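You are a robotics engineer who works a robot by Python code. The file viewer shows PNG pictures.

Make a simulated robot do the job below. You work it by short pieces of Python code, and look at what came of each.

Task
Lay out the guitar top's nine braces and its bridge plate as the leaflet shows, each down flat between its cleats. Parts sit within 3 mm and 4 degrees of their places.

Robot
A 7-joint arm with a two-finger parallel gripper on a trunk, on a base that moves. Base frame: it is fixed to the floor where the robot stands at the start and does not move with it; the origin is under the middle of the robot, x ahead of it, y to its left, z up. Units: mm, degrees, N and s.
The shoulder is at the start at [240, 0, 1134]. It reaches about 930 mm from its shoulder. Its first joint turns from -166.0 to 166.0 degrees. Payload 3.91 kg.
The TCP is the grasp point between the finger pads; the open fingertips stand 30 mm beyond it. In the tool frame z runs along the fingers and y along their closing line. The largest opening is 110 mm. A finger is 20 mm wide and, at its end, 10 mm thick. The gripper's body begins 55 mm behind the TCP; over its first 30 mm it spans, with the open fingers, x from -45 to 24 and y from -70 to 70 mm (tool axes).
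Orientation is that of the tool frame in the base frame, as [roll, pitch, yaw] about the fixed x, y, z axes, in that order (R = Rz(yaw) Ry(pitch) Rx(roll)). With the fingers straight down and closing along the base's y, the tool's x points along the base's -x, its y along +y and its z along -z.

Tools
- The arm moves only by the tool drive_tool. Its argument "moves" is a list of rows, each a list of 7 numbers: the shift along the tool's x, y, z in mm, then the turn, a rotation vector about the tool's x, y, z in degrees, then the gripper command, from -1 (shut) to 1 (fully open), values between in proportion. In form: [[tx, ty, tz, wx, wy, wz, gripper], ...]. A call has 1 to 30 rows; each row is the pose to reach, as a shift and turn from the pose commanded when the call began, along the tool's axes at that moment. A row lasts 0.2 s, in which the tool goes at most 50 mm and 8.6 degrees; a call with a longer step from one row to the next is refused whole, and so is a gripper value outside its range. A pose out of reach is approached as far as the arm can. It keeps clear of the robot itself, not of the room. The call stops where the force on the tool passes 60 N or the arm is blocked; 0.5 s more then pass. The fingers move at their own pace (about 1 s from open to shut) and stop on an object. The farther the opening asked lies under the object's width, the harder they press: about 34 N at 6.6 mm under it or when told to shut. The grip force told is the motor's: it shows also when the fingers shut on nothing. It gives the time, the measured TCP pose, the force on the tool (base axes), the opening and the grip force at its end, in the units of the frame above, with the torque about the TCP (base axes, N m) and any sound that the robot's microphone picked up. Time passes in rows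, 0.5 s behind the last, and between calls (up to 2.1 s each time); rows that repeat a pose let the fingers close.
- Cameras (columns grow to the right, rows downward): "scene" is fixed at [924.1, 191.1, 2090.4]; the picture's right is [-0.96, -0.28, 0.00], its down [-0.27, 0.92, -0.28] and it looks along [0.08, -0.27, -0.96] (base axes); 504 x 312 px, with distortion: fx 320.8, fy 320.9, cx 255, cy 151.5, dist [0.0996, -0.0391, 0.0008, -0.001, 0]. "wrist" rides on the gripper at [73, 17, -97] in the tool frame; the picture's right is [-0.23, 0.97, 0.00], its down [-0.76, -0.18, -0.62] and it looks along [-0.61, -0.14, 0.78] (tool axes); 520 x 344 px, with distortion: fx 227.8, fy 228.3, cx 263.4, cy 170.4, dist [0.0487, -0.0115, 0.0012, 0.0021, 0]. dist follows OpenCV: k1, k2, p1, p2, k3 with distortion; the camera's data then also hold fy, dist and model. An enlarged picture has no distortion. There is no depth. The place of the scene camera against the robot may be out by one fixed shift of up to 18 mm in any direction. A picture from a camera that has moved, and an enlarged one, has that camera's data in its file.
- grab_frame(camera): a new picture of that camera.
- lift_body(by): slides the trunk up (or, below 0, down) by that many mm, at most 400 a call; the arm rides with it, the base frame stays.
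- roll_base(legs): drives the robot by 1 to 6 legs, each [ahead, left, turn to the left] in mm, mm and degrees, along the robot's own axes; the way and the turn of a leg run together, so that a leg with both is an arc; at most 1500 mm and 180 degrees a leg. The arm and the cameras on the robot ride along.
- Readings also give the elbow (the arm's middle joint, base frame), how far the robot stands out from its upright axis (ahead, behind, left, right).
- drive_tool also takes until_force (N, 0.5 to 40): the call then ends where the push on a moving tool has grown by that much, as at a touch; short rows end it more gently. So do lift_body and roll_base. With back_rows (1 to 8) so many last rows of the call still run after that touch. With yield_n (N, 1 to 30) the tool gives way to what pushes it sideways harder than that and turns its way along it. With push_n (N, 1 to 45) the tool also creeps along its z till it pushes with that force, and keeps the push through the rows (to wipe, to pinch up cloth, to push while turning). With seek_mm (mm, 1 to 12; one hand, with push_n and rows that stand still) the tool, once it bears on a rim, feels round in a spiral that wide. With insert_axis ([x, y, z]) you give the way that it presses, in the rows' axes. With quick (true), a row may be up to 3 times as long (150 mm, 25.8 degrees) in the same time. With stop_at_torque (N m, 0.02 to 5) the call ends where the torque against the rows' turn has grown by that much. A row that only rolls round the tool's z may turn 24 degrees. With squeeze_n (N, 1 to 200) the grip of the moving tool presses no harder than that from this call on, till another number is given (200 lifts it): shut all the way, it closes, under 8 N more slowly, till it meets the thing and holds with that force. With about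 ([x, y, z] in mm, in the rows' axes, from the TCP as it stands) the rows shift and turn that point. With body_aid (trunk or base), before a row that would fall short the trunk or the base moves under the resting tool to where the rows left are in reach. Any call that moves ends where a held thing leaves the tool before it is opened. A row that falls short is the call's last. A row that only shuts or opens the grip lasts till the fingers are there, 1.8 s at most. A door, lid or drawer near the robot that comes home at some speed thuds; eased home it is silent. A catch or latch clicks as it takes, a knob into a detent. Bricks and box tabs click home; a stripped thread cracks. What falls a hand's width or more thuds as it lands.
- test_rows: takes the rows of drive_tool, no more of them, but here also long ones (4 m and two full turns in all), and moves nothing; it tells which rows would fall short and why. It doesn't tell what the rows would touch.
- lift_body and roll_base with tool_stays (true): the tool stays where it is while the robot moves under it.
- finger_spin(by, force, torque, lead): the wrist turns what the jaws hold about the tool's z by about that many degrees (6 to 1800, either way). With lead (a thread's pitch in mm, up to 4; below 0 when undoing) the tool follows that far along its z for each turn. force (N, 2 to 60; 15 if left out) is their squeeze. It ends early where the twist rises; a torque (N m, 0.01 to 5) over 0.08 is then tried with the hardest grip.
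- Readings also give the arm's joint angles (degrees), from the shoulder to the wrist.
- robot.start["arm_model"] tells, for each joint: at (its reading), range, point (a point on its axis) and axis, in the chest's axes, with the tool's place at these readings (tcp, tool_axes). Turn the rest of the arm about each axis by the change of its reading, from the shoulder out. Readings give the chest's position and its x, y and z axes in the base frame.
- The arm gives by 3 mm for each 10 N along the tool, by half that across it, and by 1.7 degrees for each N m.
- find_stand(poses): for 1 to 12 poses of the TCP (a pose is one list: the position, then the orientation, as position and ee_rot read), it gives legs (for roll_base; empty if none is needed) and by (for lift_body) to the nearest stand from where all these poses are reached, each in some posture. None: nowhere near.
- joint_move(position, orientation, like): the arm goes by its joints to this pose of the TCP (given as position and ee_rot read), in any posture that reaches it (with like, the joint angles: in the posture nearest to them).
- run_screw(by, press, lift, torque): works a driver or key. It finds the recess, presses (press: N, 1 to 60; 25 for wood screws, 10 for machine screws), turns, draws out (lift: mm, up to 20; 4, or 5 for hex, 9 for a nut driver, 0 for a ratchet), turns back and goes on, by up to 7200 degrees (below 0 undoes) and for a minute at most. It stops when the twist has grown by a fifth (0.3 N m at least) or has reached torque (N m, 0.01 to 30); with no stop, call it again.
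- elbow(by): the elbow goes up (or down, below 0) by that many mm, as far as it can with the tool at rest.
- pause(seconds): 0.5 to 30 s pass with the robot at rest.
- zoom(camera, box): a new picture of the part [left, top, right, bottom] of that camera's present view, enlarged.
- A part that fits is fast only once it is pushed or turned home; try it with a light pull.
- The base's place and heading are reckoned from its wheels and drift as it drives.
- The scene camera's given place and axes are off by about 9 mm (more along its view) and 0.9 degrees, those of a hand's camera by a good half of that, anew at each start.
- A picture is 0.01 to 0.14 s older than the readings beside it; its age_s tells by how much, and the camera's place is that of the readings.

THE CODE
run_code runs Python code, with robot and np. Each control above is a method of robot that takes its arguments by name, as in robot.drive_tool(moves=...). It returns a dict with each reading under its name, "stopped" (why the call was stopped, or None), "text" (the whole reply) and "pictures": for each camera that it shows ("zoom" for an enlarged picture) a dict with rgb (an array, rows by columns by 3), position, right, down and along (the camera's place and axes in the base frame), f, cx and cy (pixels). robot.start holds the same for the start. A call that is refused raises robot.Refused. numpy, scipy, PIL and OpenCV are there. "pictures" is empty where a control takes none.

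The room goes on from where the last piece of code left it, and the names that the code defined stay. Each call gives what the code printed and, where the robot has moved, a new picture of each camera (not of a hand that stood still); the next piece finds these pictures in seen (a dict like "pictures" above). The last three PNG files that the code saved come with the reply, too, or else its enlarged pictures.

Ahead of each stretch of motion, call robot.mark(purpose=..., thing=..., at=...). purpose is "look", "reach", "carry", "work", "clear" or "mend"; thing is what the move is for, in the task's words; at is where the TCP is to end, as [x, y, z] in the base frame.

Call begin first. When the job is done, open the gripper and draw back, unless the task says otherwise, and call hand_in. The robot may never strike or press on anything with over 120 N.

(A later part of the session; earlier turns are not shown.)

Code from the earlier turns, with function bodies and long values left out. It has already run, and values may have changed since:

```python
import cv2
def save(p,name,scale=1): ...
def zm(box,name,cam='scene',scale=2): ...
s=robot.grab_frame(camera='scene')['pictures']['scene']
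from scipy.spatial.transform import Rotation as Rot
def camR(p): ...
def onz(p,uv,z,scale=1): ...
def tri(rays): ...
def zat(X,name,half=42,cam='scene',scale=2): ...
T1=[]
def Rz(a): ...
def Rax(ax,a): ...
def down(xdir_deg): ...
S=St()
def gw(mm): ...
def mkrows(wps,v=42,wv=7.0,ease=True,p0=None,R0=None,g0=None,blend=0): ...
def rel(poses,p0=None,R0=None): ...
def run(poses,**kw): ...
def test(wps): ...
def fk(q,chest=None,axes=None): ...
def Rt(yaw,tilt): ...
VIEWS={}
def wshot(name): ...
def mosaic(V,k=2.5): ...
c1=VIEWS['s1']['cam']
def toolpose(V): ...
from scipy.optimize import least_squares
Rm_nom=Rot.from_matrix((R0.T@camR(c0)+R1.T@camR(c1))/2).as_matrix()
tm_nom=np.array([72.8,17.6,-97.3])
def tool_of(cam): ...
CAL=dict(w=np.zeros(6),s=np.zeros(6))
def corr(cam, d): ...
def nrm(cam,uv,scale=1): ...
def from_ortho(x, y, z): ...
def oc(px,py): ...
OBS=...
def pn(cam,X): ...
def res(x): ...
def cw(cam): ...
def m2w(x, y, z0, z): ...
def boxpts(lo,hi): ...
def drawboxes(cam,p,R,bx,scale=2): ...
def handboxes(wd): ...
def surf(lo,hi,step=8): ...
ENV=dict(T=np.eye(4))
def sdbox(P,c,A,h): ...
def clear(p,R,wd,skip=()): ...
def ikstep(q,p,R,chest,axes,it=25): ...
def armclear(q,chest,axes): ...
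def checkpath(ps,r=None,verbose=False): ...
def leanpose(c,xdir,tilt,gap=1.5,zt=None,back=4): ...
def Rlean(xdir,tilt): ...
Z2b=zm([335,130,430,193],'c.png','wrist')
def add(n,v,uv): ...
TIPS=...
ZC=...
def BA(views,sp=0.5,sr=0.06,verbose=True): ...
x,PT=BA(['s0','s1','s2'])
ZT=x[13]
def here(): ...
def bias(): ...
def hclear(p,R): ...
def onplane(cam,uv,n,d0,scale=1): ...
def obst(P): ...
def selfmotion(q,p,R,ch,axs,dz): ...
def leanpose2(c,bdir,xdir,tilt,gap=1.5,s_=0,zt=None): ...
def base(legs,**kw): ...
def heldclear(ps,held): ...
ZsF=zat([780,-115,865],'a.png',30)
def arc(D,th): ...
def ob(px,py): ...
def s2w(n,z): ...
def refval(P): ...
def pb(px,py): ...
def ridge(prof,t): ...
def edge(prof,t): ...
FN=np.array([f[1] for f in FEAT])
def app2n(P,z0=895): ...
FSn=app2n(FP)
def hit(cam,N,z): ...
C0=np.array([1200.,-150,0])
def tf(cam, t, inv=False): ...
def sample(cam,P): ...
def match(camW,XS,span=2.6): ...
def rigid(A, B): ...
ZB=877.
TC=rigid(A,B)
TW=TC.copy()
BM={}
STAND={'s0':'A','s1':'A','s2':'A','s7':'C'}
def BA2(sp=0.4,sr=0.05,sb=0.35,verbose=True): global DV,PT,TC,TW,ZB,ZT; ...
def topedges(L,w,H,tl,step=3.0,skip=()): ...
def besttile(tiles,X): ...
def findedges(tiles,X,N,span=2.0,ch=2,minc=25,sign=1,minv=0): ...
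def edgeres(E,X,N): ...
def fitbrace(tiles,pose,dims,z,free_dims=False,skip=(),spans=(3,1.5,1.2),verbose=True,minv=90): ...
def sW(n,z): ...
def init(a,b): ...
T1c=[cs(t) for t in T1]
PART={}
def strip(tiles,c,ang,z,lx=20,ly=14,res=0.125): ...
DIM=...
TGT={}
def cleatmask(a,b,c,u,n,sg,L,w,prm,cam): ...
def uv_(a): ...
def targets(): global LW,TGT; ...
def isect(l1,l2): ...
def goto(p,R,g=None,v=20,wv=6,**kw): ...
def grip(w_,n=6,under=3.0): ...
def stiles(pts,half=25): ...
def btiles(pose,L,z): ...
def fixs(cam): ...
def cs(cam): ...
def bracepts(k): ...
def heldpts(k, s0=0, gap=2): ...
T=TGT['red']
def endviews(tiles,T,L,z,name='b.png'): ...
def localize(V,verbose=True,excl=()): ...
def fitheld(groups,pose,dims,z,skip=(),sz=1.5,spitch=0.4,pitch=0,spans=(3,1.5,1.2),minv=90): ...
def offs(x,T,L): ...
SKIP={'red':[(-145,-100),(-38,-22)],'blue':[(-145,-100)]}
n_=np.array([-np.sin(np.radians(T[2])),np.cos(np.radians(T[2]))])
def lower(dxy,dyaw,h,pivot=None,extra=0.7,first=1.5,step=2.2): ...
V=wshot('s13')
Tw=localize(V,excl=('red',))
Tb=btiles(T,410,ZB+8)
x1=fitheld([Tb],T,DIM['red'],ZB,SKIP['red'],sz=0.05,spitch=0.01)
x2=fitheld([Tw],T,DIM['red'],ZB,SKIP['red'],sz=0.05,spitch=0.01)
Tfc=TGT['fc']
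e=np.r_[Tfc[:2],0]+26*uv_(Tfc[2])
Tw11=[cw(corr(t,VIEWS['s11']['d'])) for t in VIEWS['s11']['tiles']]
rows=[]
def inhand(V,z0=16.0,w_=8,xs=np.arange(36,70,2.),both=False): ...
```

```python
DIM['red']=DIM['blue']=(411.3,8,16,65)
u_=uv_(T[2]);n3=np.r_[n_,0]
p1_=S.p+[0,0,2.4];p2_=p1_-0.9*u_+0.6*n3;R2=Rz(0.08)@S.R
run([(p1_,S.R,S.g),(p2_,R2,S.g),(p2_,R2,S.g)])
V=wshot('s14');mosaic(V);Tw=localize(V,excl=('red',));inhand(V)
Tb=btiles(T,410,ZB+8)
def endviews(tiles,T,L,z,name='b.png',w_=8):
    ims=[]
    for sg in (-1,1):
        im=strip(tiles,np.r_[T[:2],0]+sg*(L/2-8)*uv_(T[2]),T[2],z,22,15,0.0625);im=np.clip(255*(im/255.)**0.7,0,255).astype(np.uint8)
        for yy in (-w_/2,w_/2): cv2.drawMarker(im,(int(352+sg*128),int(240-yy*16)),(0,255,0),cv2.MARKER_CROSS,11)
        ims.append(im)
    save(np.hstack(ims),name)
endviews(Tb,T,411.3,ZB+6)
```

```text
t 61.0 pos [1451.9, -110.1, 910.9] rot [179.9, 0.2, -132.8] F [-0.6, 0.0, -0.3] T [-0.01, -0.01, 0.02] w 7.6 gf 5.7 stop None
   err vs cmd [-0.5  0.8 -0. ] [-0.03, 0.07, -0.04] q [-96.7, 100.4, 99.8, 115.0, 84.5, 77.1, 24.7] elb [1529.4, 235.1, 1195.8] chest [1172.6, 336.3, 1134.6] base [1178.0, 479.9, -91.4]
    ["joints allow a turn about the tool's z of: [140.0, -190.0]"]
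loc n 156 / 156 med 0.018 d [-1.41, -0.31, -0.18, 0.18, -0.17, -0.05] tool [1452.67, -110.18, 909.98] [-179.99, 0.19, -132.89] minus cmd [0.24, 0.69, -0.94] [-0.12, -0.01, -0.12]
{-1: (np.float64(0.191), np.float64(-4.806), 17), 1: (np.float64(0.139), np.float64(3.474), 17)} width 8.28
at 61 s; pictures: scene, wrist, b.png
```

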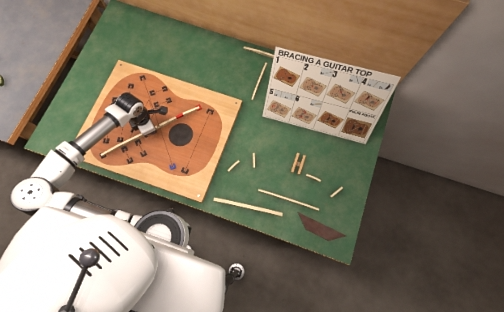

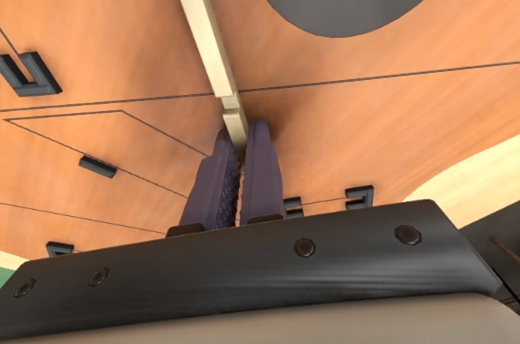

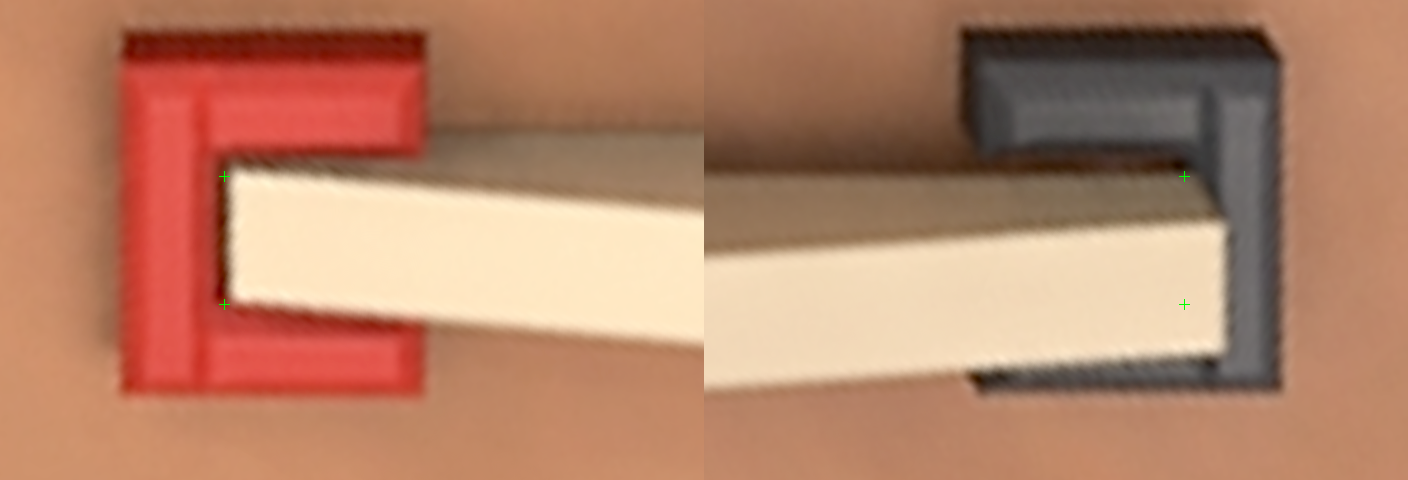

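```python
r=lower(-0.4*u_[:2]-0.1*n_,0.0,2.7,extra=0,first=0.3,step=1.2)
V=wshot('s15');mosaic(V);Tw=localize(V,excl=('red',));inhand(V)
Tb=btiles(T,410,ZB+8)
endviews(Tb,T,411.3,ZB+6)
```

```text
t 62.3 pos [1452.4, -110.1, 909.2] rot [180.0, 0.2, -132.8] F [-0.5, 0.1, 2.2] T [-0.04, 0.03, 0.01] w 7.6 gf 6.2 stop None
   err vs cmd [0.2 1.1 1. ] [-0.1, -0.01, -0.04] q [-96.6, 100.3, 99.9, 114.9, 84.7, 77.0, 24.7] elb [1527.6, 234.4, 1191.7] chest [1172.5, 336.4, 1134.7] base [1178.0, 479.9, -91.4]
    ["joints allow a turn about the tool's z of: [140.0, -190.0]"]
loc n 152 / 155 med 0.017 d [-1.77, -1.23, -0.12, 0.03, -0.1, -0.12] tool [1452.88, -110.65, 909.13] [-179.9, 0.15, -132.93] minus cmd [0.65, 0.58, 0.9] [-0.2, -0.04, -0.16]
{-1: (np.float64(0.041), np.float64(-4.94), 17), 1: (np.float64(0.015), np.float64(3.343), 17)} width 8.283
at 62 s; pictures: scene, wrist, b.png
```

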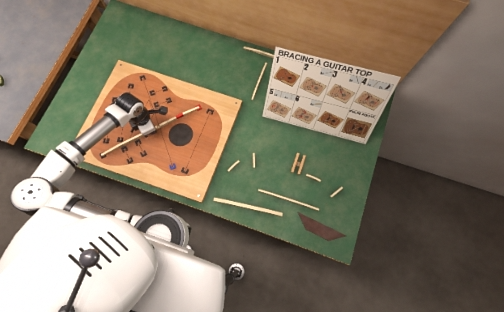

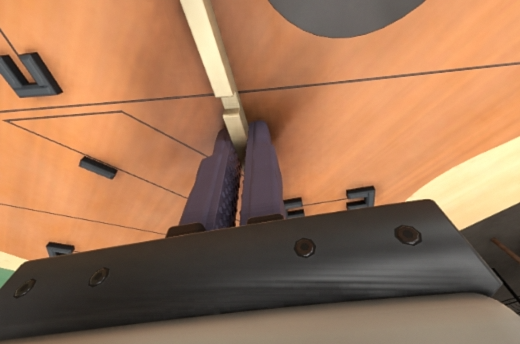

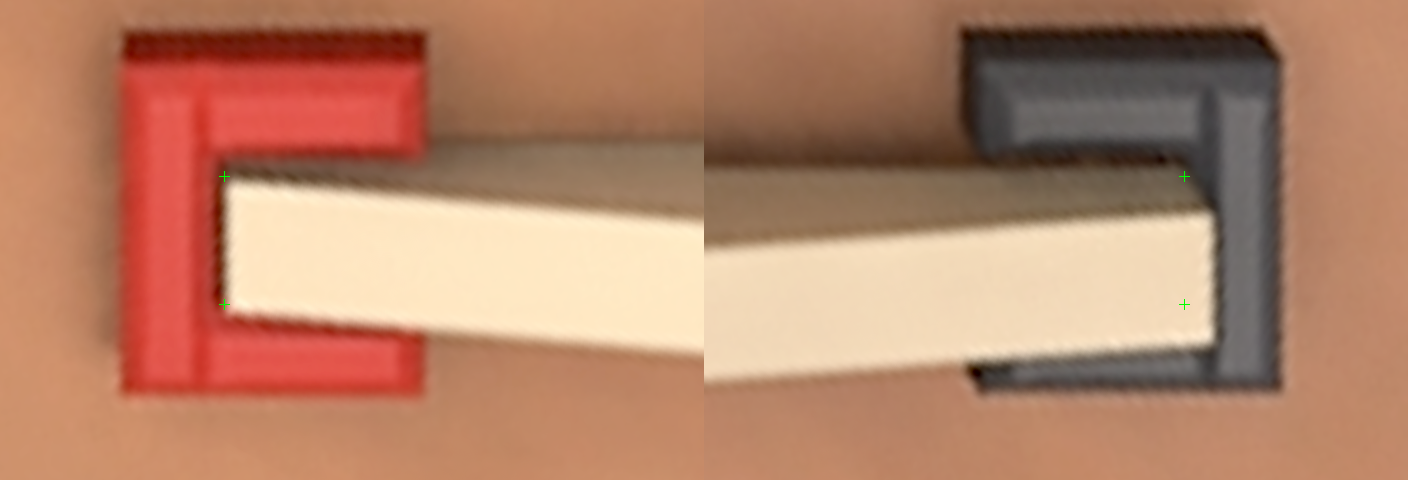

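```python
p2_=S.p-1.1*u_-0.2*n3
run([(p2_,S.R,S.g)]*3)
V=wshot('s16');mosaic(V);Tw=localize(V,excl=('red',));inhand(V)
Tb=btiles(T,410,ZB+8)
endviews(Tb,T,411.3,ZB+6)
```

```text
t 63.0 pos [1452.1, -110.6, 909.2] rot [180.0, 0.3, -132.8] F [0.6, 2.9, 4.4] T [0.0, 0.02, 0.05] w 7.5 gf 6.0 stop None
   err vs cmd [0.5 1.6 1. ] [-0.03, -0.08, -0.04] q [-96.4, 100.3, 99.9, 114.8, 84.6, 77.0, 24.6] elb [1528.0, 232.9, 1192.6] chest [1172.5, 336.7, 1134.8] base [1178.0, 480.0, -91.4]
    ['mean force: [0.47, 2.51, 5.44]', "joints allow a turn about the tool's z of: [140.0, -190.0]"]
loc n 155 / 156 med 0.02 d [-0.57, -0.88, 0.92, -0.03, -0.14, 0.03] tool [1452.62, -111.09, 909.14] [-179.93, 0.22, -132.89] minus cmd [0.98, 1.09, 0.91] [-0.13, -0.07, -0.13]
{-1: (np.float64(0.043), np.float64(-4.926), 17), 1: (np.float64(0.031), np.float64(3.367), 17)} width 8.292
at 63 s; pictures: scene, wrist, b.png
```

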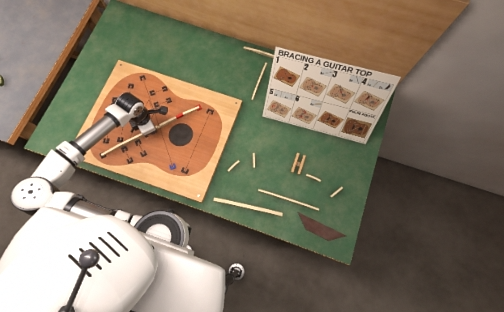

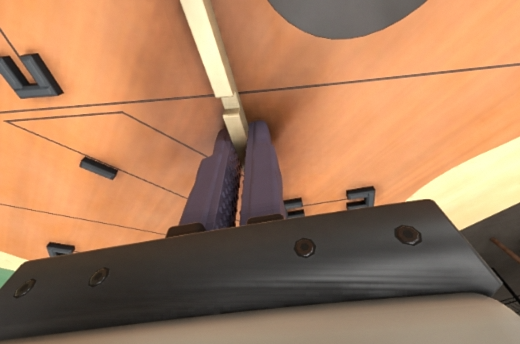

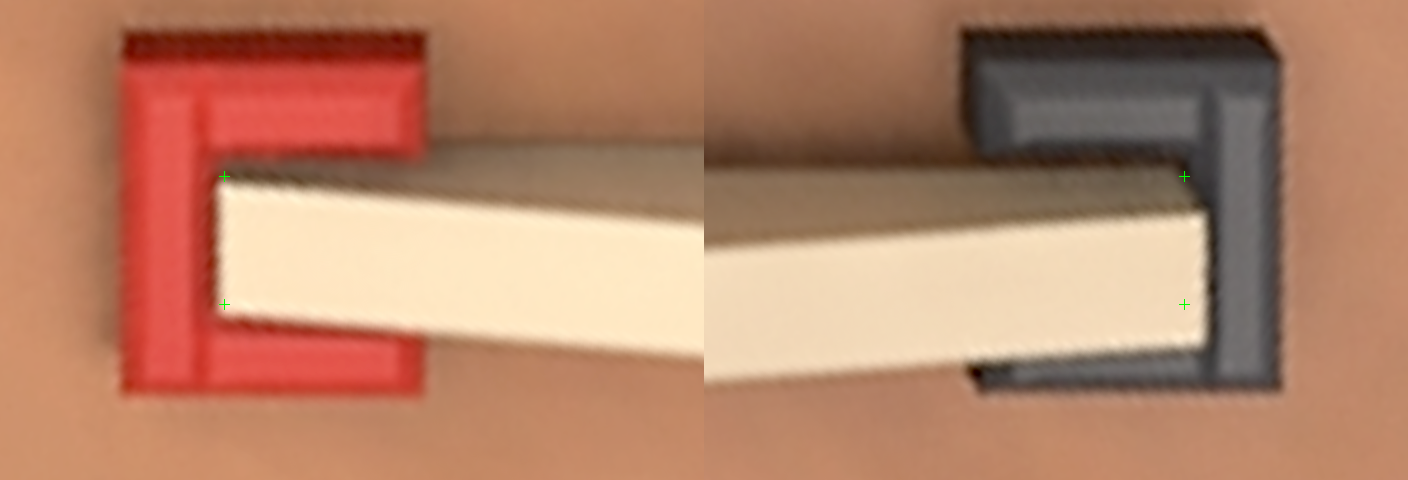

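```python
robot.mark(purpose='clear',thing='the red X brace',at=[float(S.p[0]),float(S.p[1]),float(S.p[2]+60)])
p2_=S.p+0.5*u_
r=run([(p2_,S.R,gw(14))]*3)
V=wshot('s17');save(mosaic(V),'a.png');Tw=localize(V,excl=('red',));inhand(V)
Tb=btiles(T,410,ZB+8)
endviews(Tb,T,411.3,ZB+6)
```

```text
t 65.5 pos [1451.9, -110.4, 909.2] rot [179.9, 0.1, -132.8] F [0.7, 1.3, 5.7] T [-0.06, -0.03, 0.01] w 15.0 gf 0.2 stop None
   err vs cmd [-0.1  1.4  1. ] [-0.1, 0.13, -0.04] q [-96.6, 100.3, 99.9, 114.8, 84.6, 76.9, 24.7] elb [1528.0, 235.3, 1192.8] chest [1172.5, 336.6, 1134.7] base [1178.0, 479.9, -91.4]
    ['mean force: [0.18, 2.07, 5.54]', "joints allow a turn about the tool's z of: [140.0, -190.0]"]
loc n 151 / 153 med 0.018 d [-1.24, -0.56, 1.43, 0.03, -0.13, 0.05] tool [1452.23, -110.81, 909.12] [-179.96, 0.06, -132.9] minus cmd [0.26, 1.0, 0.89] [-0.23, 0.06, -0.14]
{-1: (np.float64(-0.049), np.float64(-4.5), 17), 1: (np.float64(-0.08), np.float64(3.657), 17)} width 8.157
at 65 s; pictures: scene, wrist, a.png, b.png
```

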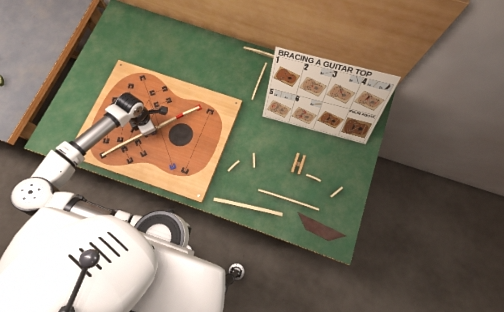

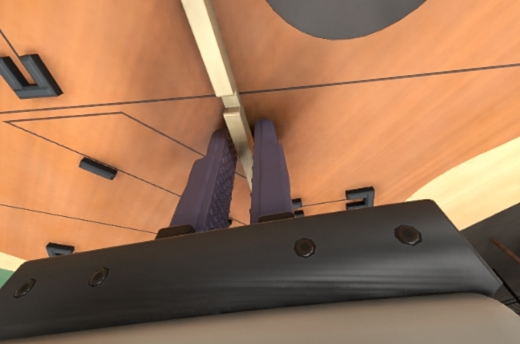

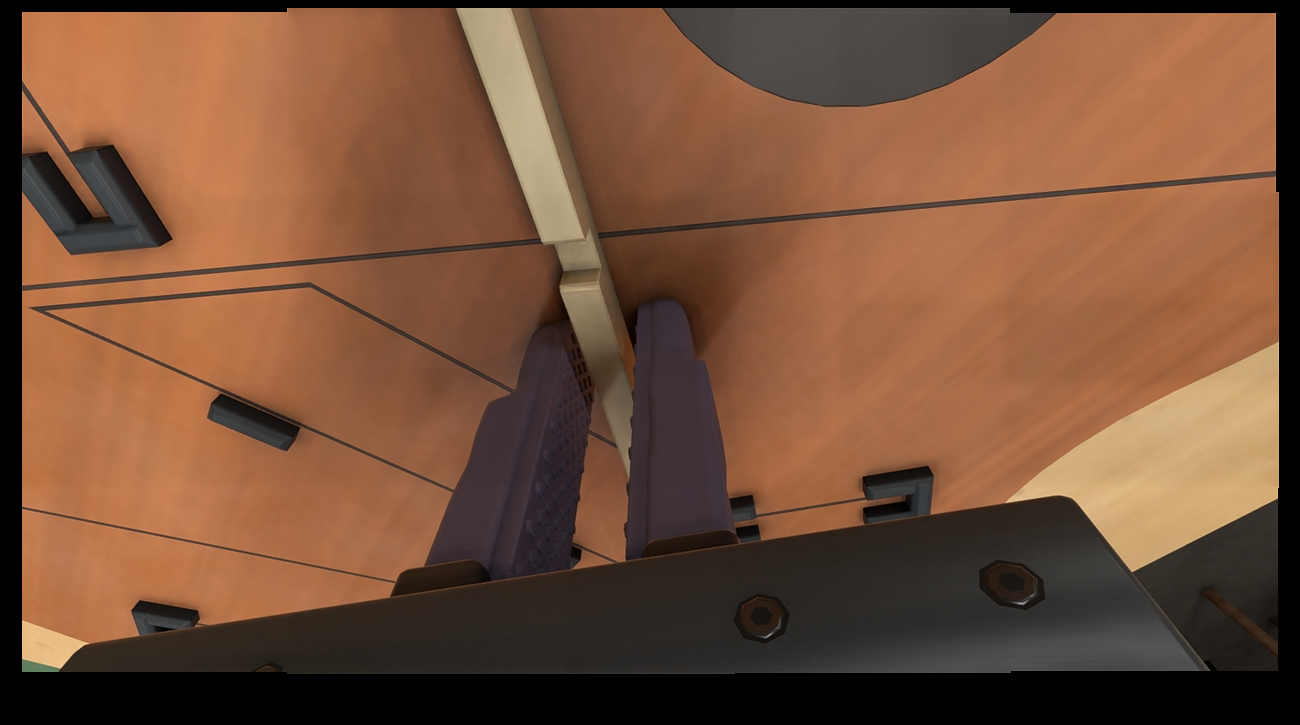

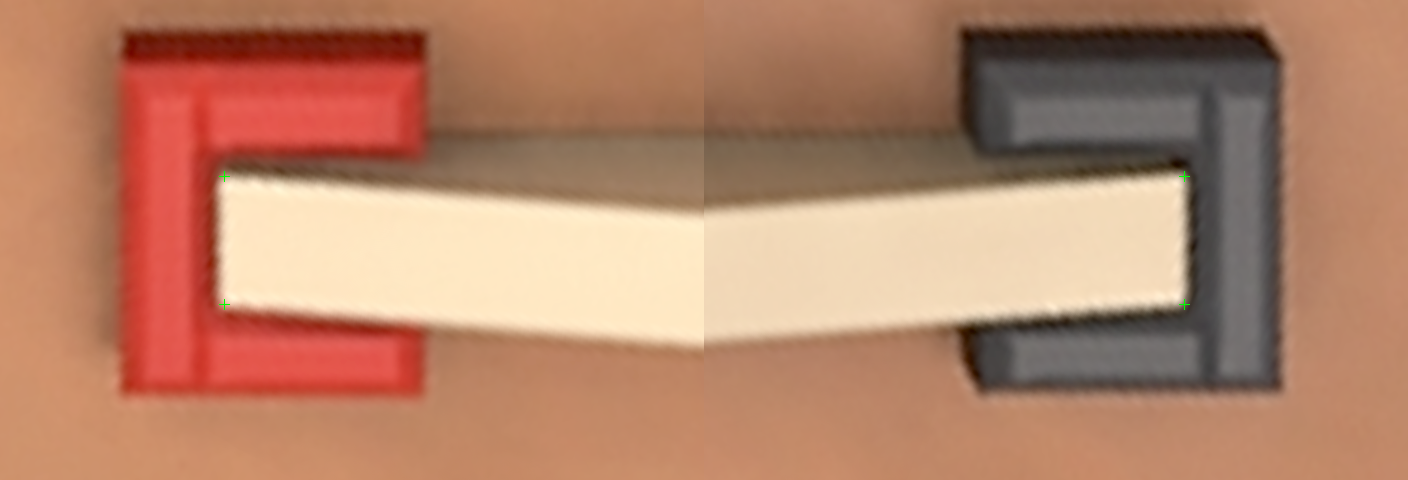

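```python
for nm in ('s11','s12','s13','s14','s17'):
    I,U=VIEWS[nm]['bm'];BM[nm]=(I[::2],U[::2])
add('screwH','s9',nrm(VIEWS['s9']['cam'],(876,148)));add('screwH','s10',nrm(VIEWS['s10']['cam'],(930,183.5)))
import inspect
def BA2(sp=0.6,sr=0.09,sb=0.3,verbose=True):
    global ZT,ZB,TW,TC,PT,DV
    views=list(dict.fromkeys([v for n in OBS for v,_ in OBS[n] if v!='S']+list(BM)));names=list(OBS);nv=len(views)
    base_={v:VIEWS[v]['cam'] for v in views};base_['S']=s
    def cams_of(x):
        dw,ds=x[:6],x[6:12];dv=x[24:24+6*nv].reshape(-1,6);cams={'S':corr(s,ds)}
        for v,d in zip(views,dv):
            c=corr(corr(base_[v],d),dw);st=STAND.get(v,'W')
            cams[v]=c if st=='A' else tf(c,x[18:21] if st=='W' else x[21:24])
        return cams
    def res(x,split=False):
        dw,ds,e,zt,hp,he,ez,zb=x[:6],x[6:12],*x[12:18];dv=x[24:24+6*nv].reshape(-1,6);P=x[24+6*nv:].reshape(-1,3);cams=cams_of(x)
        r=[dw[:3]/5,dw[3:]/0.4,ds[:3]/10,ds[3:]/0.6,[(e-0.8)/1.0,(hp-3)/0.5,(he-6)/0.3,ez/0.5],dv[:,:3]/sp,dv[:,3:]/sr,(x[18:21]-x[21:24])/[2,2,0.3]]
        r.append([(tool_of(corr(base_['s17'],dv[views.index('s17')]))[0][2]-zb-30)/0.1,(zb-879.2)/0.4])
        for n,X in zip(names,P):
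            for v,uv in OBS[n]: r.append((pn(cams[v],X)-uv)/(0.0004 if v=='S' else 0.0015))
            if n in ZC: r.append([(X[2]-zt-{'hp':hp,'he':he}.get(ZC[n],ZC[n]))/0.2])
        pt,Rt_=tool_of(c1);cw_=corr(c1,dw)
        for (sx,sy,wd),uv in TIPS: r.append((pn(cw_,pt+Rt_@np.array([sx,sy*(wd/2+e),30+ez]))-uv)/0.003)
        XS=hit(cams['S'],FSn,zb);B={}
        for v,(I,U) in BM.items():
            B[v]=((hit(cams[v],U,zb)-XS[I])[:,:2]*FN[I]).sum(1);r.append(B[v]/sb)
        if split: return B
        return np.concatenate([np.ravel(a) for a in r])
    x0=np.r_[CAL['w'],CAL['s'],1,ZT,3,6,0,ZB,TW,TC,np.zeros(6*nv)];cams=cams_of(x0)
    P0=[tri([(cams[v]['position'],(lambda d:d/np.linalg.norm(d))(camR(cams[v])@np.r_[uv,1])) for v,uv in OBS[n]])[0] for n in names]
    sol=least_squares(res,np.r_[x0,np.ravel(P0)],x_scale='jac');x=sol.x
    sd=np.sqrt(np.diag(np.linalg.inv(sol.jac.T@sol.jac)))
    CAL['w']=x[:6].copy();CAL['s']=x[6:12].copy();ZT=x[13];ZB=x[17];TW=x[18:21].copy();TC=x[21:24].copy()
    DV=dict(zip(views,x[24:24+6*nv].reshape(-1,6)))
    PT={n:Rz(TW[2]).T@(X-np.r_[TW[:2],0]-C0)+C0 for n,X in zip(names,x[24+6*nv:].reshape(-1,3))}
    ENV['T']=np.eye(4);ENV['T'][:3,:3]=Rz(TW[2]);ENV['T'][:3,3]=C0-Rz(TW[2])@C0+np.r_[TW[:2],0]
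    if verbose:
        print(np.round(x[:24],2).tolist());print(np.round(sd[:24],2).tolist());print({v:np.round(d,2).tolist() for v,d in DV.items()},sol.cost)
        print({v:(len(b),round(float(np.median(np.abs(b))),3)) for v,b in res(x,True).items()})
BA2()
def refit():
    global T1c
    T1c=[cs(t) for t in T1];targets()
    for k in PART:
        if k=='red':continue
        print(k,end=' ');PART[k]=fitbrace([cs(ZsF)] if k=='F4' else T1c,PART[k][:3],DIM[k],ZT,True)
    for k in TGT:print(k,np.round(TGT[k],2).tolist())
refit()
Tb=btiles(TGT['red'],410,ZB+8);xr=fitbrace(Tb,TGT['red'],DIM['red'],ZB,True,SKIP['red'])
for z0 in (14,15,16):inhand(VIEWS['s17'],z0)
inhand(VIEWS['s10'],15.5);inhand(VIEWS['s11'],15.5)
```

```text
[9.47, -0.85, 4.09, -0.01, 0.3, 0.08, 7.64, 1.62, 11.23, 0.47, -0.38, 0.39, 1.11, 860.62, 3.44, 5.88, -0.36, 879.7, -16.9, -8.57, -1.83, -16.14, -10.54, -1.82]
[0.2, 0.26, 0.27, 0.04, 0.05, 0.06, 1.67, 1.78, 1.2, 0.07, 0.07, 0.1, 0.21, 0.67, 0.35, 0.25, 0.43, 0.23, 0.98, 1.16, 0.11, 1.1, 1.29, 0.13]
{'s0': [0.06, -0.3, -0.0, 0.04, 0.01, 0.06], 's1': [0.29, -0.0, 0.25, 0.01, 0.05, 0.03], 's9': [0.45, 0.05, -0.15, 0.0, 0.03, 0.01], 's10': [-0.5, 0.02, 0.25, -0.01, -0.03, -0.01], 's2': [-0.17, 0.51, 0.11, -0.04, -0.01, -0.01], 's7': [-0.16, 0.56, -0.52, -0.12, 0.0, 0.0], 's8': [0.36, -0.0, 0.38, 0.04, 0.12, 0.04], 's11': [0.81, -0.71, -0.13, 0.0, -0.02, -0.01], 's12': [0.07, -0.66, -0.19, 0.03, -0.02, -0.09], 's13': [0.38, -0.37, 0.32, -0.02, -0.0, -0.01], 's14': [-0.66, 0.23, -0.28, 0.08, -0.06, -0.02], 's17': [-0.38, 0.16, 1.25, -0.01, -0.04, 0.07]} 51.373173421433606
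{'s7': (284, 0.037), 's8': (244, 0.028), 's11': (88, 0.033), 's12': (82, 0.02), 's13': (77, 0.022), 's14': (78, 0.034), 's17': (76, 0.032)}
trans [1003.3, 58.84, 5.15, 264.0, 12.01, 14.35] n 182 / 182 med 0.031 ends [4, 4]
toneL [866.54, -12.59, -0.41, 237.02, 7.03, 14.2] n 164 / 164 med 0.033 ends [4, 4]
F1 [701.65, -96.35, 55.99, 58.01, 7.07, 13.76] n 82 / 82 med 0.029 ends [4, 4]
F2 [1036.36, -119.3, -70.46, 57.9, 7.02, 11.94] n 82 / 82 med 0.029 ends [4, 4]
F3 [1104.88, -73.13, -118.04, 57.95, 7.03, 12.52] n 82 / 82 med 0.029 ends [4, 4]
toneS [1121.17, -454.99, -91.74, 180.91, 7.02, 13.62] n 128 / 128 med 0.034 ends [4, 4]
F4 [798.13, -122.06, 173.61, 58.11, 7.06, 12.05] n 82 / 82 med 0.02 ends [4, 4]
red [1453.21, -108.53, 47.27]
blue [1451.99, -154.16, -50.79]
trans [1269.45, -125.72, -91.72]
toneL [1583.28, -149.37, -76.24]
toneS [1625.24, -101.58, -76.22]
fa [1467.84, -29.2, -42.73]
fb [1505.22, 11.27, -42.73]
fc [1461.64, -234.11, 39.2]
fd [1496.58, -276.84, 39.32]
[1453.06, -108.54, 47.29, 410.81, 8.1, 16.32] n 204 / 240 med 0.112 ends [4, 4]
{-1: (np.float64(-0.06), np.float64(-4.109), 17), 1: (np.float64(-0.069), np.float64(4.017), 17)} width 8.126
{-1: (np.float64(-0.085), np.float64(-4.39), 17), 1: (np.float64(-0.052), np.float64(3.808), 17)} width 8.198
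{-1: (np.float64(-0.078), np.float64(-4.675), 17), 1: (np.float64(-0.05), np.float64(3.6), 17)} width 8.275
{-1: (np.float64(-0.095), np.float64(-4.139), 17), 1: (np.float64(-0.141), np.float64(3.955), 17)} width 8.094
{-1: (np.float64(-0.114), np.float64(-4.114), 17), 1: (np.float64(-0.103), np.float64(4.03), 17)} width 8.144
at 65 s; pictures: 536_zoom.png, 537_zoom.png, 538_zoom.png
```

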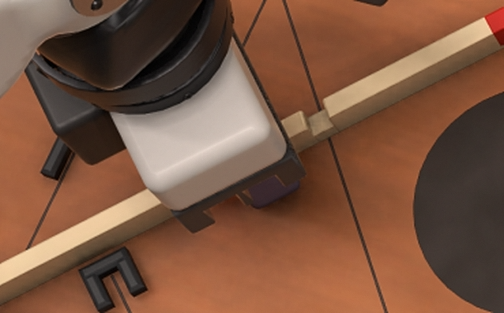

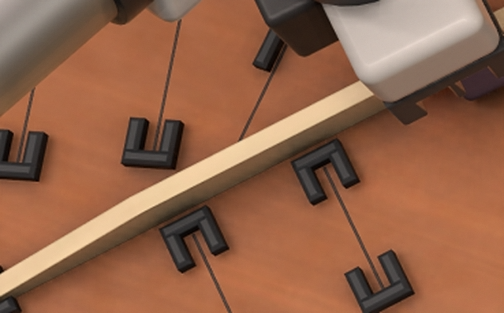

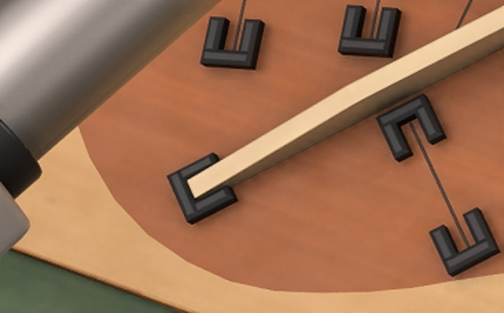

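```python
DIM['red']=DIM['blue']=(411.0,8,16,65);DIM['trans']=(264,12,14.2,50);DIM['toneL']=(237,7,14,50);DIM['toneS']=(181,7,14,50)
def A2W(X): return Rz(TW[2]).T@(np.array(X,float)-np.r_[TW[:2],0]-C0)+C0
a=A2W((onz(cw(Z2b),(80,147),ZT,2)+onz(cw(Z2b),(139,124),ZT,2))/2);b=sW(from_ortho(1199,-578,880),ZT+6);print(a,b,np.linalg.norm((b-a)[:2]))
ang=np.degrees(np.arctan2(*(b-a)[1::-1]));print(ang)
Tb=stiles([b,b-[70,0,0]])
PART['blue']=fitbrace(Tb,[*(b-205.5*uv_(ang))[:2],ang],DIM['blue'],ZT,False,[(-210,75)])
P=PART['blue']
def rollpose(P,s_,phi,opn,gap=0.7):
    u=uv_(P[2]);n=np.array([-u[1],u[0],0]);f=np.radians(phi)
    R=Rax(u,-phi)@down(P[2]);hz=(opn/2+10)*np.sin(f)+gap
    tip=np.r_[P[:2],ZT]+s_*u+n*(4-4*np.cos(f)+(hz-4*np.sin(f))*np.tan(f))+[0,0,hz]
    return tip-30*R[:,2],R
ch=np.array(S.r['chest position'])+[29,-46,0];axs=S.r['chest axes']
for s_ in (105,115,125):
  for phi in (18,20,22):
    p,R=rollpose(P,s_,phi,17);q,e=ikstep([-30,95,100,50,90,80,-100],p,R,ch,axs,80)
    print(s_,phi,p,R[:,2].round(2).tolist(),clear(p,R,17)['panel'],clear(p,R,17)['leaf'],'|',round(e,1),q,armclear(q,ch,axs)['leaf'],armclear(q,ch,axs)['panel'])
save(strip(Tb,b-[50,0,0],ang,ZT,80,50,0.15),'a.png')
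```

```text
[ 822.1 -565.1  860.6] [1233.7 -586.3  866.6] 412.1394561955076
-2.9450553288291705
[1028.87, -577.62, -2.74, 411.0, 8.14, 16.0] n 90 / 94 med 0.081 ends [0, 4]
105 18 [1134.3 -571.5  895.6] [-0.01, -0.31, -0.95] (2.4, 'rail') (65.6, 'flange') | 0.0 [ -15.6   88.7   97.3   38.6   92.1   67.8 -113.3] (16.9, 'wrist') (35.6, 'wrist')
105 20 [1134.3 -570.1  895.8] [-0.02, -0.34, -0.94] (6.3, 'rail') (62.4, 'flange') | 0.0 [ -18.    88.8   97.5   43.5   94.1   65.9 -116.4] (13.4, 'wrist') (41.5, 'wrist')
105 22 [1134.4 -568.6  896.1] [-0.02, -0.37, -0.93] (10.3, 'rail') (59.4, 'flange') | 0.1 [ -20.1   88.9   97.6   47.8   96.3   64.1 -119.2] (10.7, 'wrist') (47.3, 'wrist')
115 18 [1144.3 -572.   895.6] [-0.01, -0.31, -0.95] (2.2, 'rail') (71.1, 'flange') | 0.0 [ -16.5   88.7   97.2   38.8   92.    67.7 -112.5] (24.7, 'wrist') (35.4, 'wrist')
115 20 [1144.3 -570.6  895.8] [-0.02, -0.34, -0.94] (6.1, 'rail') (68.2, 'flange') | 0.0 [ -19.    88.8   97.4   43.7   94.    65.8 -115.6] (21.7, 'wrist') (41.3, 'wrist')
115 22 [1144.4 -569.1  896.1] [-0.02, -0.37, -0.93] (10.1, 'rail') (65.6, 'flange') | 0.0 [ -21.    88.8   97.5   47.9   96.1   64.  -118.4] (19.3, 'wrist') (47.1, 'wrist')
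125 18 [1154.3 -572.4  895.6] [-0.01, -0.31, -0.95] (2.0, 'rail') (77.6, 'flange') | 0.0 [ -17.4   88.6   97.1   38.9   91.9   67.7 -111.7] (32.9, 'wrist') (35.2, 'wrist')
125 20 [1154.3 -571.   895.8] [-0.02, -0.34, -0.94] (6.0, 'rail') (75.0, 'flange') | 0.0 [ -19.8   88.8   97.3   43.8   93.8   65.7 -114.7] (30.3, 'wrist') (41.1, 'wrist')
125 22 [1154.4 -569.6  896.1] [-0.02, -0.37, -0.93] (10.0, 'rail') (72.6, 'flange') | 0.0 [ -21.9   88.8   97.4   48.    95.9   63.9 -117.5] (28.2, 'wrist') (46.9, 'wrist')
at 65 s; pictures: a.png
```

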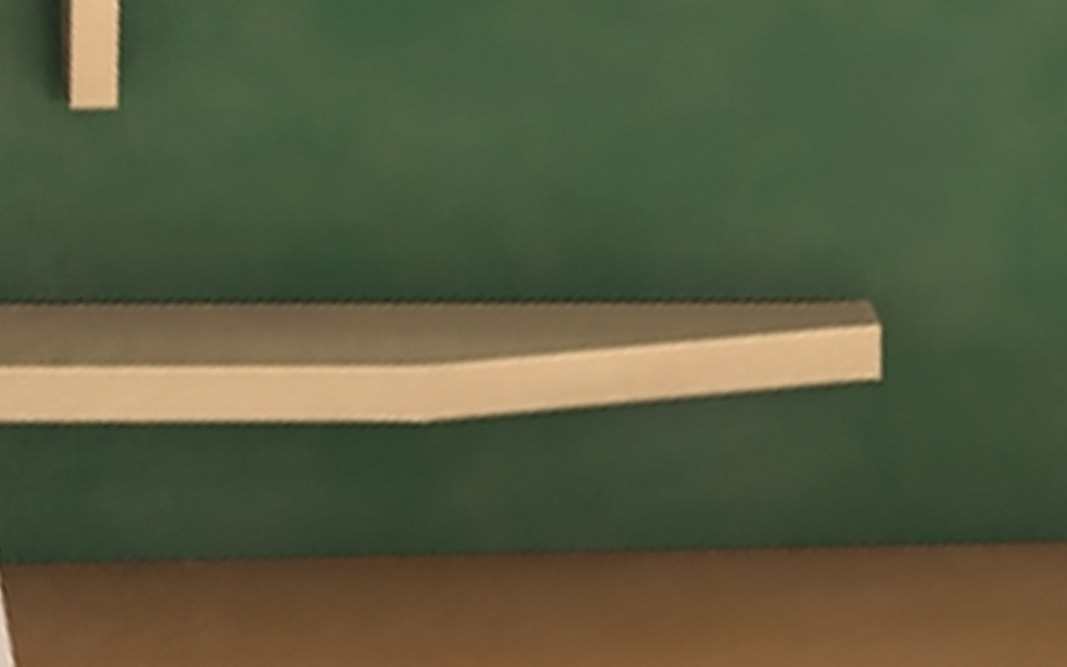

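```python
def rollpose(P,s_,phi,opn,gap=0.7,pitch=8):
    u=uv_(P[2]);n=np.array([-u[1],u[0],0]);f=np.radians(phi)
    R=Rax(u,-phi)@down(P[2])@Rax([0,1,0],-pitch);hz=(opn/2+10)*np.sin(f)+10*np.sin(np.radians(pitch))*np.cos(f)+gap
    tip=np.r_[P[:2],ZT]+s_*u+n*(4-4*np.cos(f)+(hz-4*np.sin(f))*np.tan(f))+[0,0,hz]
    return tip-30*R[:,2],R
pg,Rg=rollpose(P,98,21,17);q,e=ikstep([-30,95,100,50,90,80,-100],pg,Rg,ch,axs,80)
print(pg,Rg[:,2].round(2).tolist(),clear(pg,Rg,17),q,armclear(q,ch,axs))
wp=[(S.p+[0,0,28],None,gw(17)),(S.p+[-25,-25,70],down(245),gw(20)),([1340,-220,1010],down(300),gw(22)),([1285,-290,1020],down(340),gw(22))]
ps=mkrows(wp,v=40,wv=8.0);checkpath(ps);t=robot.test_rows(moves=rel(ps))['text'];print(t)
if t.startswith('every'):
    robot.mark(purpose='reach',thing='the blue X brace',at=[float(v) for v in pg])
    r=run(ps)
    V=wshot('s18');mosaic(V);localize(V,excl=('red',))
    r=base([[45,30,0]])
    V=wshot('s19');save(mosaic(V),'a.png');localize(V,excl=('red',))
```

```text
[1131.6 -568.8  897. ] [-0.16, -0.35, -0.92] {'panel': (7.2, 'rail'), 'roomwall': (23.0, 'rail'), 'leaf': (70.7, 'flange'), 'leafbase': (76.3, 'F-'), 'prop': (124.3, 'box'), 'table': (0.7, 'f-')} [ -21.5   87.    93.4   45.8   90.5   63.1 -111.9] {'panel': (44.0, 'wrist'), 'roomwall': (59.8, 'wrist'), 'leaf': (33.5, 'wrist'), 'leafbase': (131.2, 'wrist'), 'prop': (119.3, 'wrist'), 'table': (111.2, 'wrist')}
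rows 17 ik err 0.2 q end [-59.7 116.4 102.5  93.1  63.6  77.5 -98.9] elbow [1428.9   35.9 1287.9]
{'hand/panel': (255.5, 'cam', 16), 'hand/roomwall': (271.2, 'cam', 16), 'hand/leaf': (192.8, 'rail', 16), 'hand/leafbase': (241.0, 'f+', 16), 'hand/prop': (272.4, 'rail', 16), 'hand/table': (36.6, 'f-', 0), 'arm/panel': (268.2, 'wrist', 16), 'arm/roomwall': (284.0, 'wrist', 16), 'arm/leaf': (221.9, 'wrist', 16), 'arm/leafbase': (316.6, 'wrist', 16), 'arm/prop': (295.2, 'wrist', 16), 'arm/table': (151.7, 'wrist', 0)}
every row is in reach
t 69.1 pos [1284.5, -288.7, 1019.6] rot [-180.0, 0.1, -20.1] F [0.0, -0.9, -0.6] T [0.03, -0.01, 0.01] w 21.6 gf 0.0 stop None
   err vs cmd [-0.5  1.3 -0.4] [0.03, 0.09, -0.1] q [-60.8, 110.5, 96.5, 93.3, 69.7, 82.8, -101.5] elb [1442.3, 35.3, 1261.5] chest [1172.8, 337.0, 1136.4] base [1178.0, 479.9, -91.4]
    ["joints allow a turn about the tool's z of: [270.0, -70.0]"]
loc n 194 / 194 med 0.021 d [2.48, -2.16, -1.17, -0.15, -0.01, 0.07] tool [1285.24, -289.52, 1020.23] [-179.9, 0.18, -19.98] minus cmd [0.24, 0.48, 0.23] [0.16, 0.13, 0.02]
t 70.3 pos [1314.8, -333.6, 1020.0] rot [179.9, 0.1, -20.1] F [0.2, -0.7, 0.7] T [-0.02, 0.0, 0.03] w 21.6 gf 0.1 stop None
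   err vs cmd [-0.2 -2.2  0.9] [-0.13, 0.02, 0.01] q [-60.9, 110.5, 96.5, 93.4, 69.7, 82.8, -101.3] elb [1472.4, -11.6, 1259.7] chest [1202.6, 291.9, 1135.4] base [1205.2, 433.3, -91.3]
stands out [826.0, 340.0, 356.0, 340.0]
loc n 195 / 195 med 0.03 d [2.1, -1.18, -1.6, -0.05, 0.03, -0.07] tool [1315.35, -334.23, 1019.65] [-179.94, 0.17, -20.03] minus cmd [0.34, -2.81, 0.59] [0.05, 0.04, 0.07]
at 70 s; pictures: scene, wrist, a.png
```

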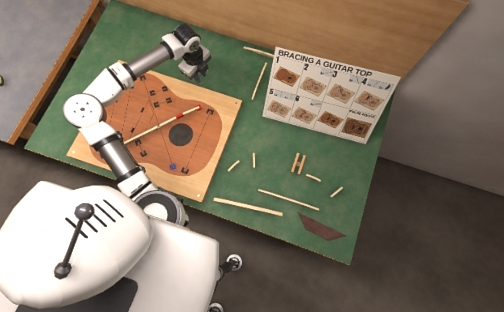

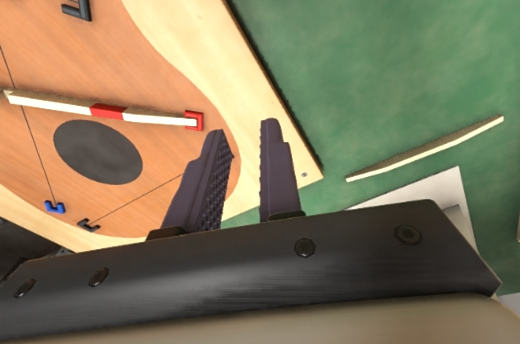

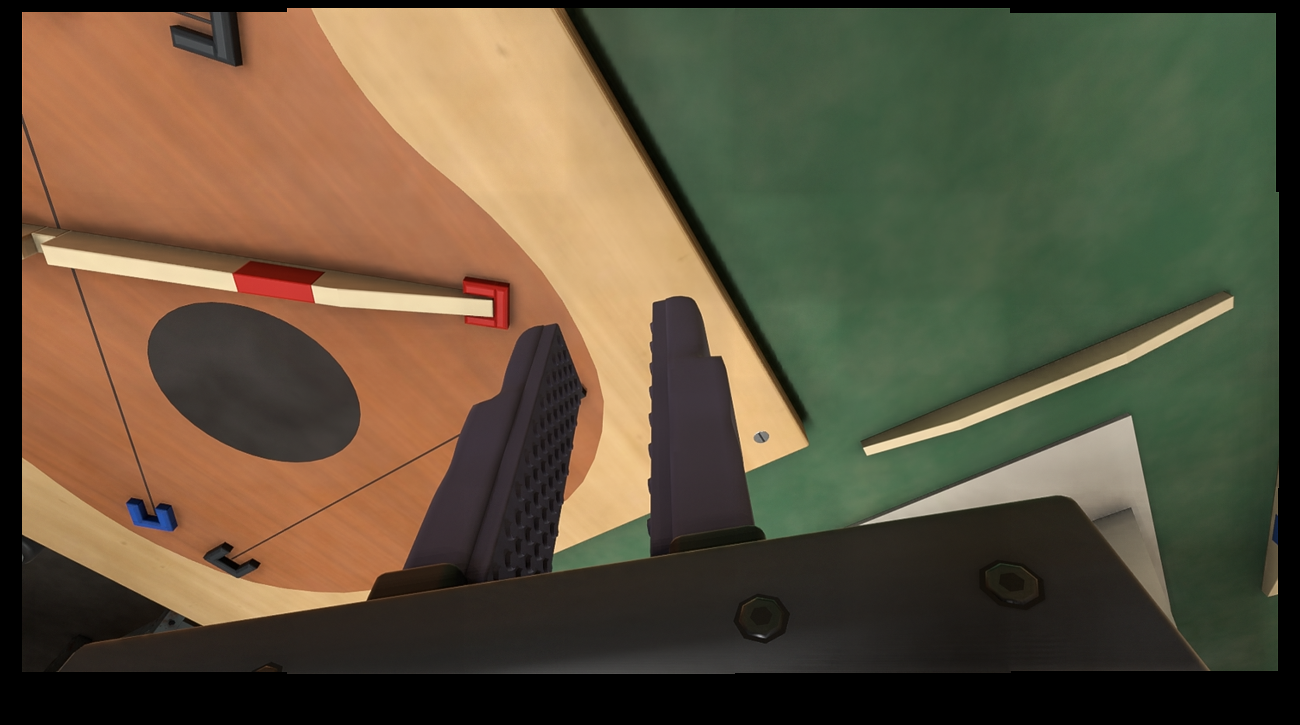

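```python
S.p,S.R=V['tool'][0].copy(),V['tool'][1].copy()
pg,Rg=rollpose(P,98,21.5,17)
pre=pg-40*Rg[:,2]
wp=[([1230,-460,990],Rax([1,0,0],-13)@down(352)@Rax([0,1,0],-5),gw(19)),(pg-65*Rg[:,2]+[12,8,0],Rg,gw(18)),(pre,Rg,gw(18))]
ps=mkrows(wp,v=36);checkpath(ps+[(pg,Rg,gw(17))]);t=robot.test_rows(moves=rel(ps+[(pg,Rg,gw(17))]))['text'];print(t)
if t.startswith('every'):
    r=run(ps)
    V=wshot('s20');save(mosaic(V),'a.png');print(tool_of(V['cam'])[0],S.p)
    zat([1130,-500,1000],'b.png',45)
```

```text
rows 12 ik err 0.2 q end [ -20.9   90.9  102.7   46.1   81.4   58.7 -111.9] elbow [1287.7 -159.  1133.2]
{'hand/panel': (8.2, 'rail', 11), 'hand/roomwall': (24.0, 'rail', 11), 'hand/leaf': (59.7, 'flange', 10), 'hand/leafbase': (76.1, 'F-', 11), 'hand/prop': (123.9, 'box', 11), 'hand/table': (0.7, 'f-', 11), 'arm/panel': (45.5, 'wrist', 11), 'arm/roomwall': (61.3, 'wrist', 11), 'arm/leaf': (31.7, 'wrist', 10), 'arm/leafbase': (130.7, 'wrist', 11), 'arm/prop': (118.6, 'wrist', 11), 'arm/table': (110.8, 'wrist', 11)}
every row is in reach
t 73.0 pos [1136.0, -553.0, 934.5] rot [158.3, 7.1, -6.0] F [0.0, 0.2, 0.4] T [0.0, -0.02, -0.01] w 18.8 gf 0.0 stop None
   err vs cmd [-1.8  1.2  0.6] [-0.04, -0.34, -0.31] q [-25.1, 95.1, 102.4, 54.0, 81.0, 60.5, -115.3] elb [1312.3, -151.2, 1161.4] chest [1202.5, 292.3, 1135.5] base [1205.4, 433.0, -91.3]
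    ["joints allow a turn about the tool's z of: [280.0, -60.0]"]
[1138.1 -552.5  934.4] [1137.8 -554.2  933.9]
at 73 s; pictures: scene, wrist, a.png, b.png
```

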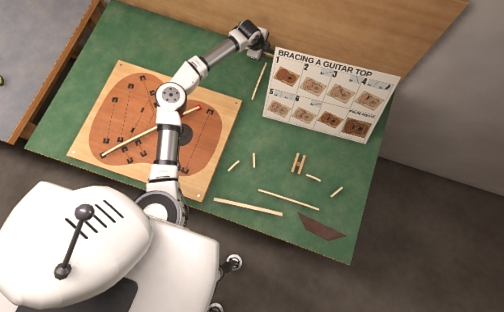

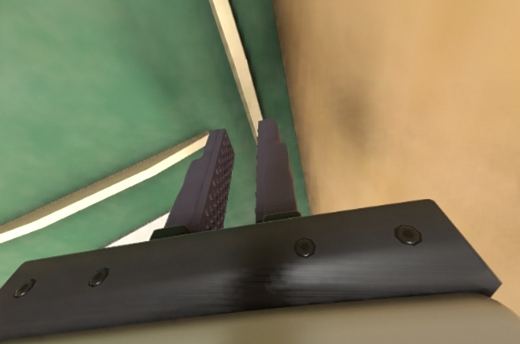

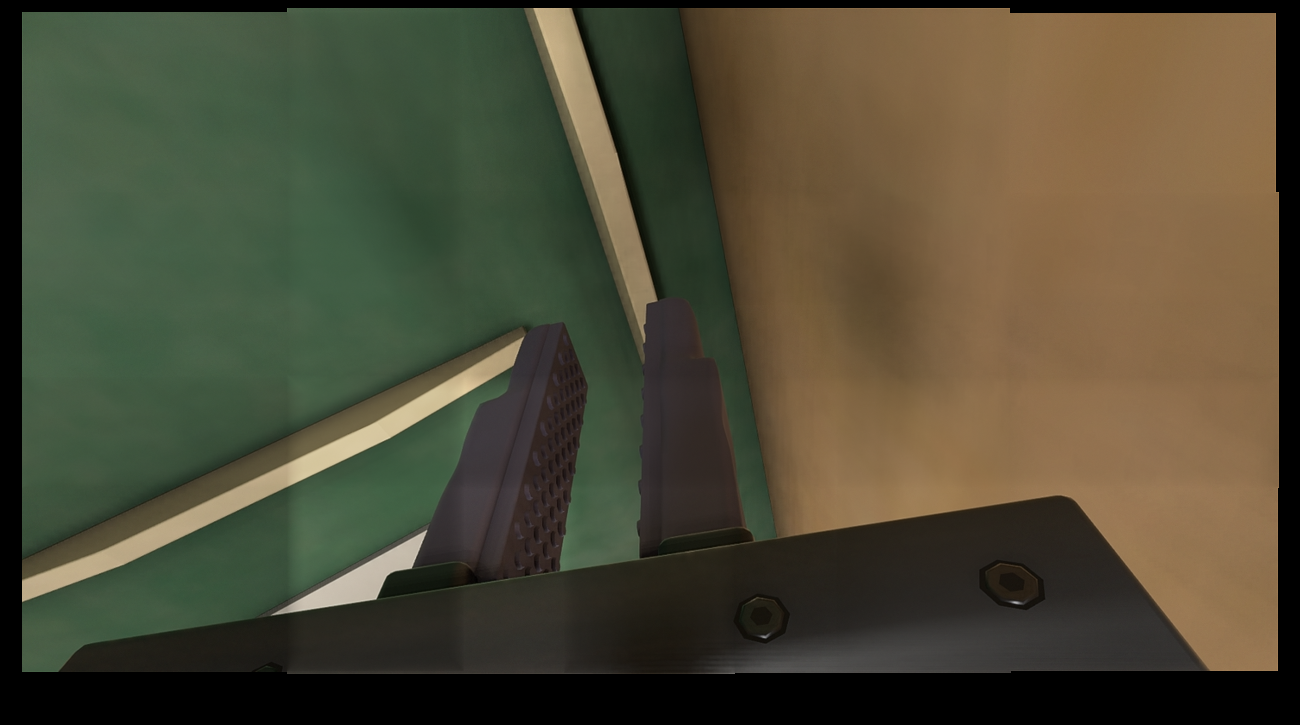

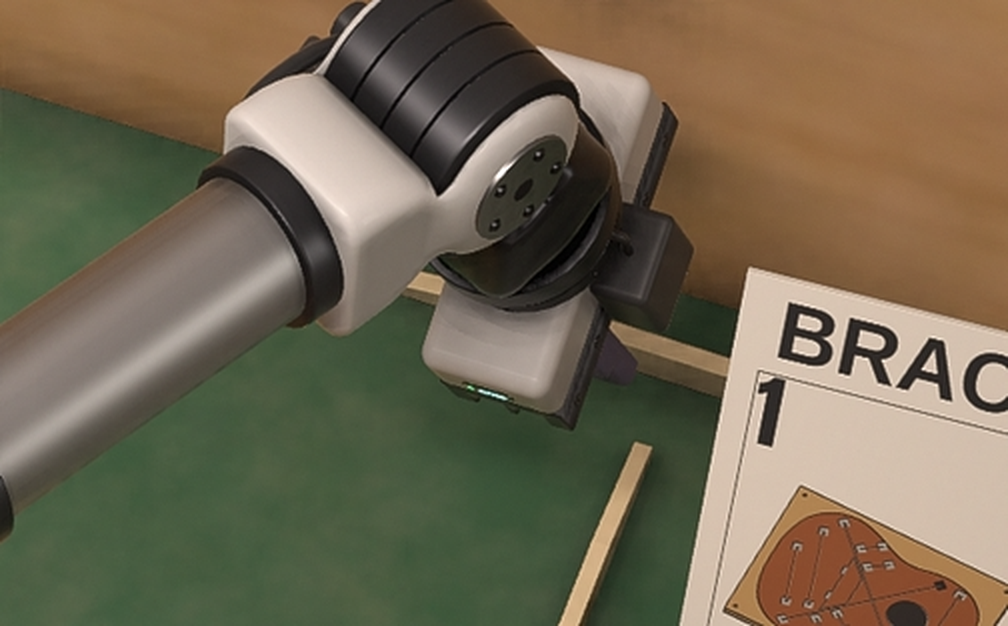

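```python
def locparts(V,keys,z=None,verbose=True):
    XN=[]
    for k in keys:
        P0,N0=topedges(*DIM[k],step=3.0 if DIM[k][0]>100 else 1.5,skip=SKIP.get(k,()));R=Rz(PART[k][2]);XN.append((P0@R.T+np.r_[PART[k][:2],ZT],N0@R.T))
    X=np.vstack([a for a,b in XN]);N=np.vstack([b for a,b in XN]);c=V['cam']
    # start from the commanded pose
    Rc=camR(c);p0,R0=tool_of(c);Rw=S.R@Rm_nom;d=np.r_[Rc.T@(S.p+S.R@tm_nom-c['position']),np.degrees(Rot.from_matrix(Rc.T@Rw).as_rotvec())];d0=d.copy()
    for sp in (3.5,2,1.2):
        cc=cw(corr(c,d));E=findedges([cw(corr(t,d)) for t in V['tiles']],X,N,span=sp,minv=80)
        I=np.array([e[0] for e in E]);U=np.array([camR(cc).T@e[2] for e in E])
        def f(d):
            cc=cw(corr(c,d));D=U@camR(cc).T;Q=cc['position']+D*((X[I,2]-cc['position'][2])/D[:,2])[:,None];return ((Q-X[I])*N[I]).sum(1)
        d=least_squares(lambda d:np.r_[f(d)/0.25,(d-d0)[:3]/1.2,(d-d0)[3:]/0.2],d,loss='cauchy').x
    rr=f(d);p,R=tool_of(corr(c,d));V['tool']=(p,R);V['d']=d
    if verbose:print('locp n',(np.abs(rr)<.3).sum(),'/',len(I),'med',np.median(np.abs(rr)).round(3),'tool',np.round(p,2).tolist(),'minus cmd',np.round(p-S.p,2).tolist(),np.round(np.degrees(Rot.from_matrix(R@S.R.T).as_rotvec()),2).tolist())
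    return [cw(corr(t,d)) for t in V['tiles']]
Tw=locparts(V,['blue','toneS'])
cc=cw(corr(V['cam'],V['d']))
for uv in [(681,12),(730,285),(777,535)]:
    X=onz(cc,uv,ZT);print(X,obst(X[None])['panel'])
```

```text
locp n 154 / 154 med 0.073 tool [1135.56, -555.25, 932.3] minus cmd [-2.29, -1.02, -1.59] [0.35, -0.31, -0.22]
[1180.7 -618.6  860.6] [-1.9]
[1099.9 -615.8  860.6] [-1.4]
[ 933.3 -611.2  860.6] [-1.7]
at 73 s; pictures: none, as the robot has not moved
```

```python
off=np.array([-2.0,-0.8,-1.0])
r=run(mkrows([(pg-off,Rz(0.2)@Rg,gw(17))],v=12))
V=wshot('s21');save(mosaic(V),'a.png');Tw=locparts(V,['blue','toneS']);print(pg)
Zg=zm([205,85,300,160],'b.png','wrist')
```

```text
t 75.4 pos [1132.4, -566.5, 898.4] rot [158.1, 7.0, -5.6] F [-0.1, -0.7, -0.9] T [0.0, 0.0, 0.03] w 18.8 gf 0.1 stop None
   err vs cmd [-1.2  1.2  0.4] [-0.25, -0.42, -0.09] q [-21.3, 91.3, 103.3, 47.2, 81.7, 58.3, -112.7] elb [1289.7, -159.9, 1134.7] chest [1202.5, 292.3, 1135.5] base [1205.4, 433.0, -91.3]
    ["joints allow a turn about the tool's z of: [280.0, -60.0]"]
locp n 104 / 104 med 0.04 tool [1131.33, -568.7, 897.63] minus cmd [-2.26, -1.04, -0.41] [-0.12, -0.7, 0.13]
[1131.6 -568.5  897. ]
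at 75 s; pictures: scene, wrist, a.png, b.png
```

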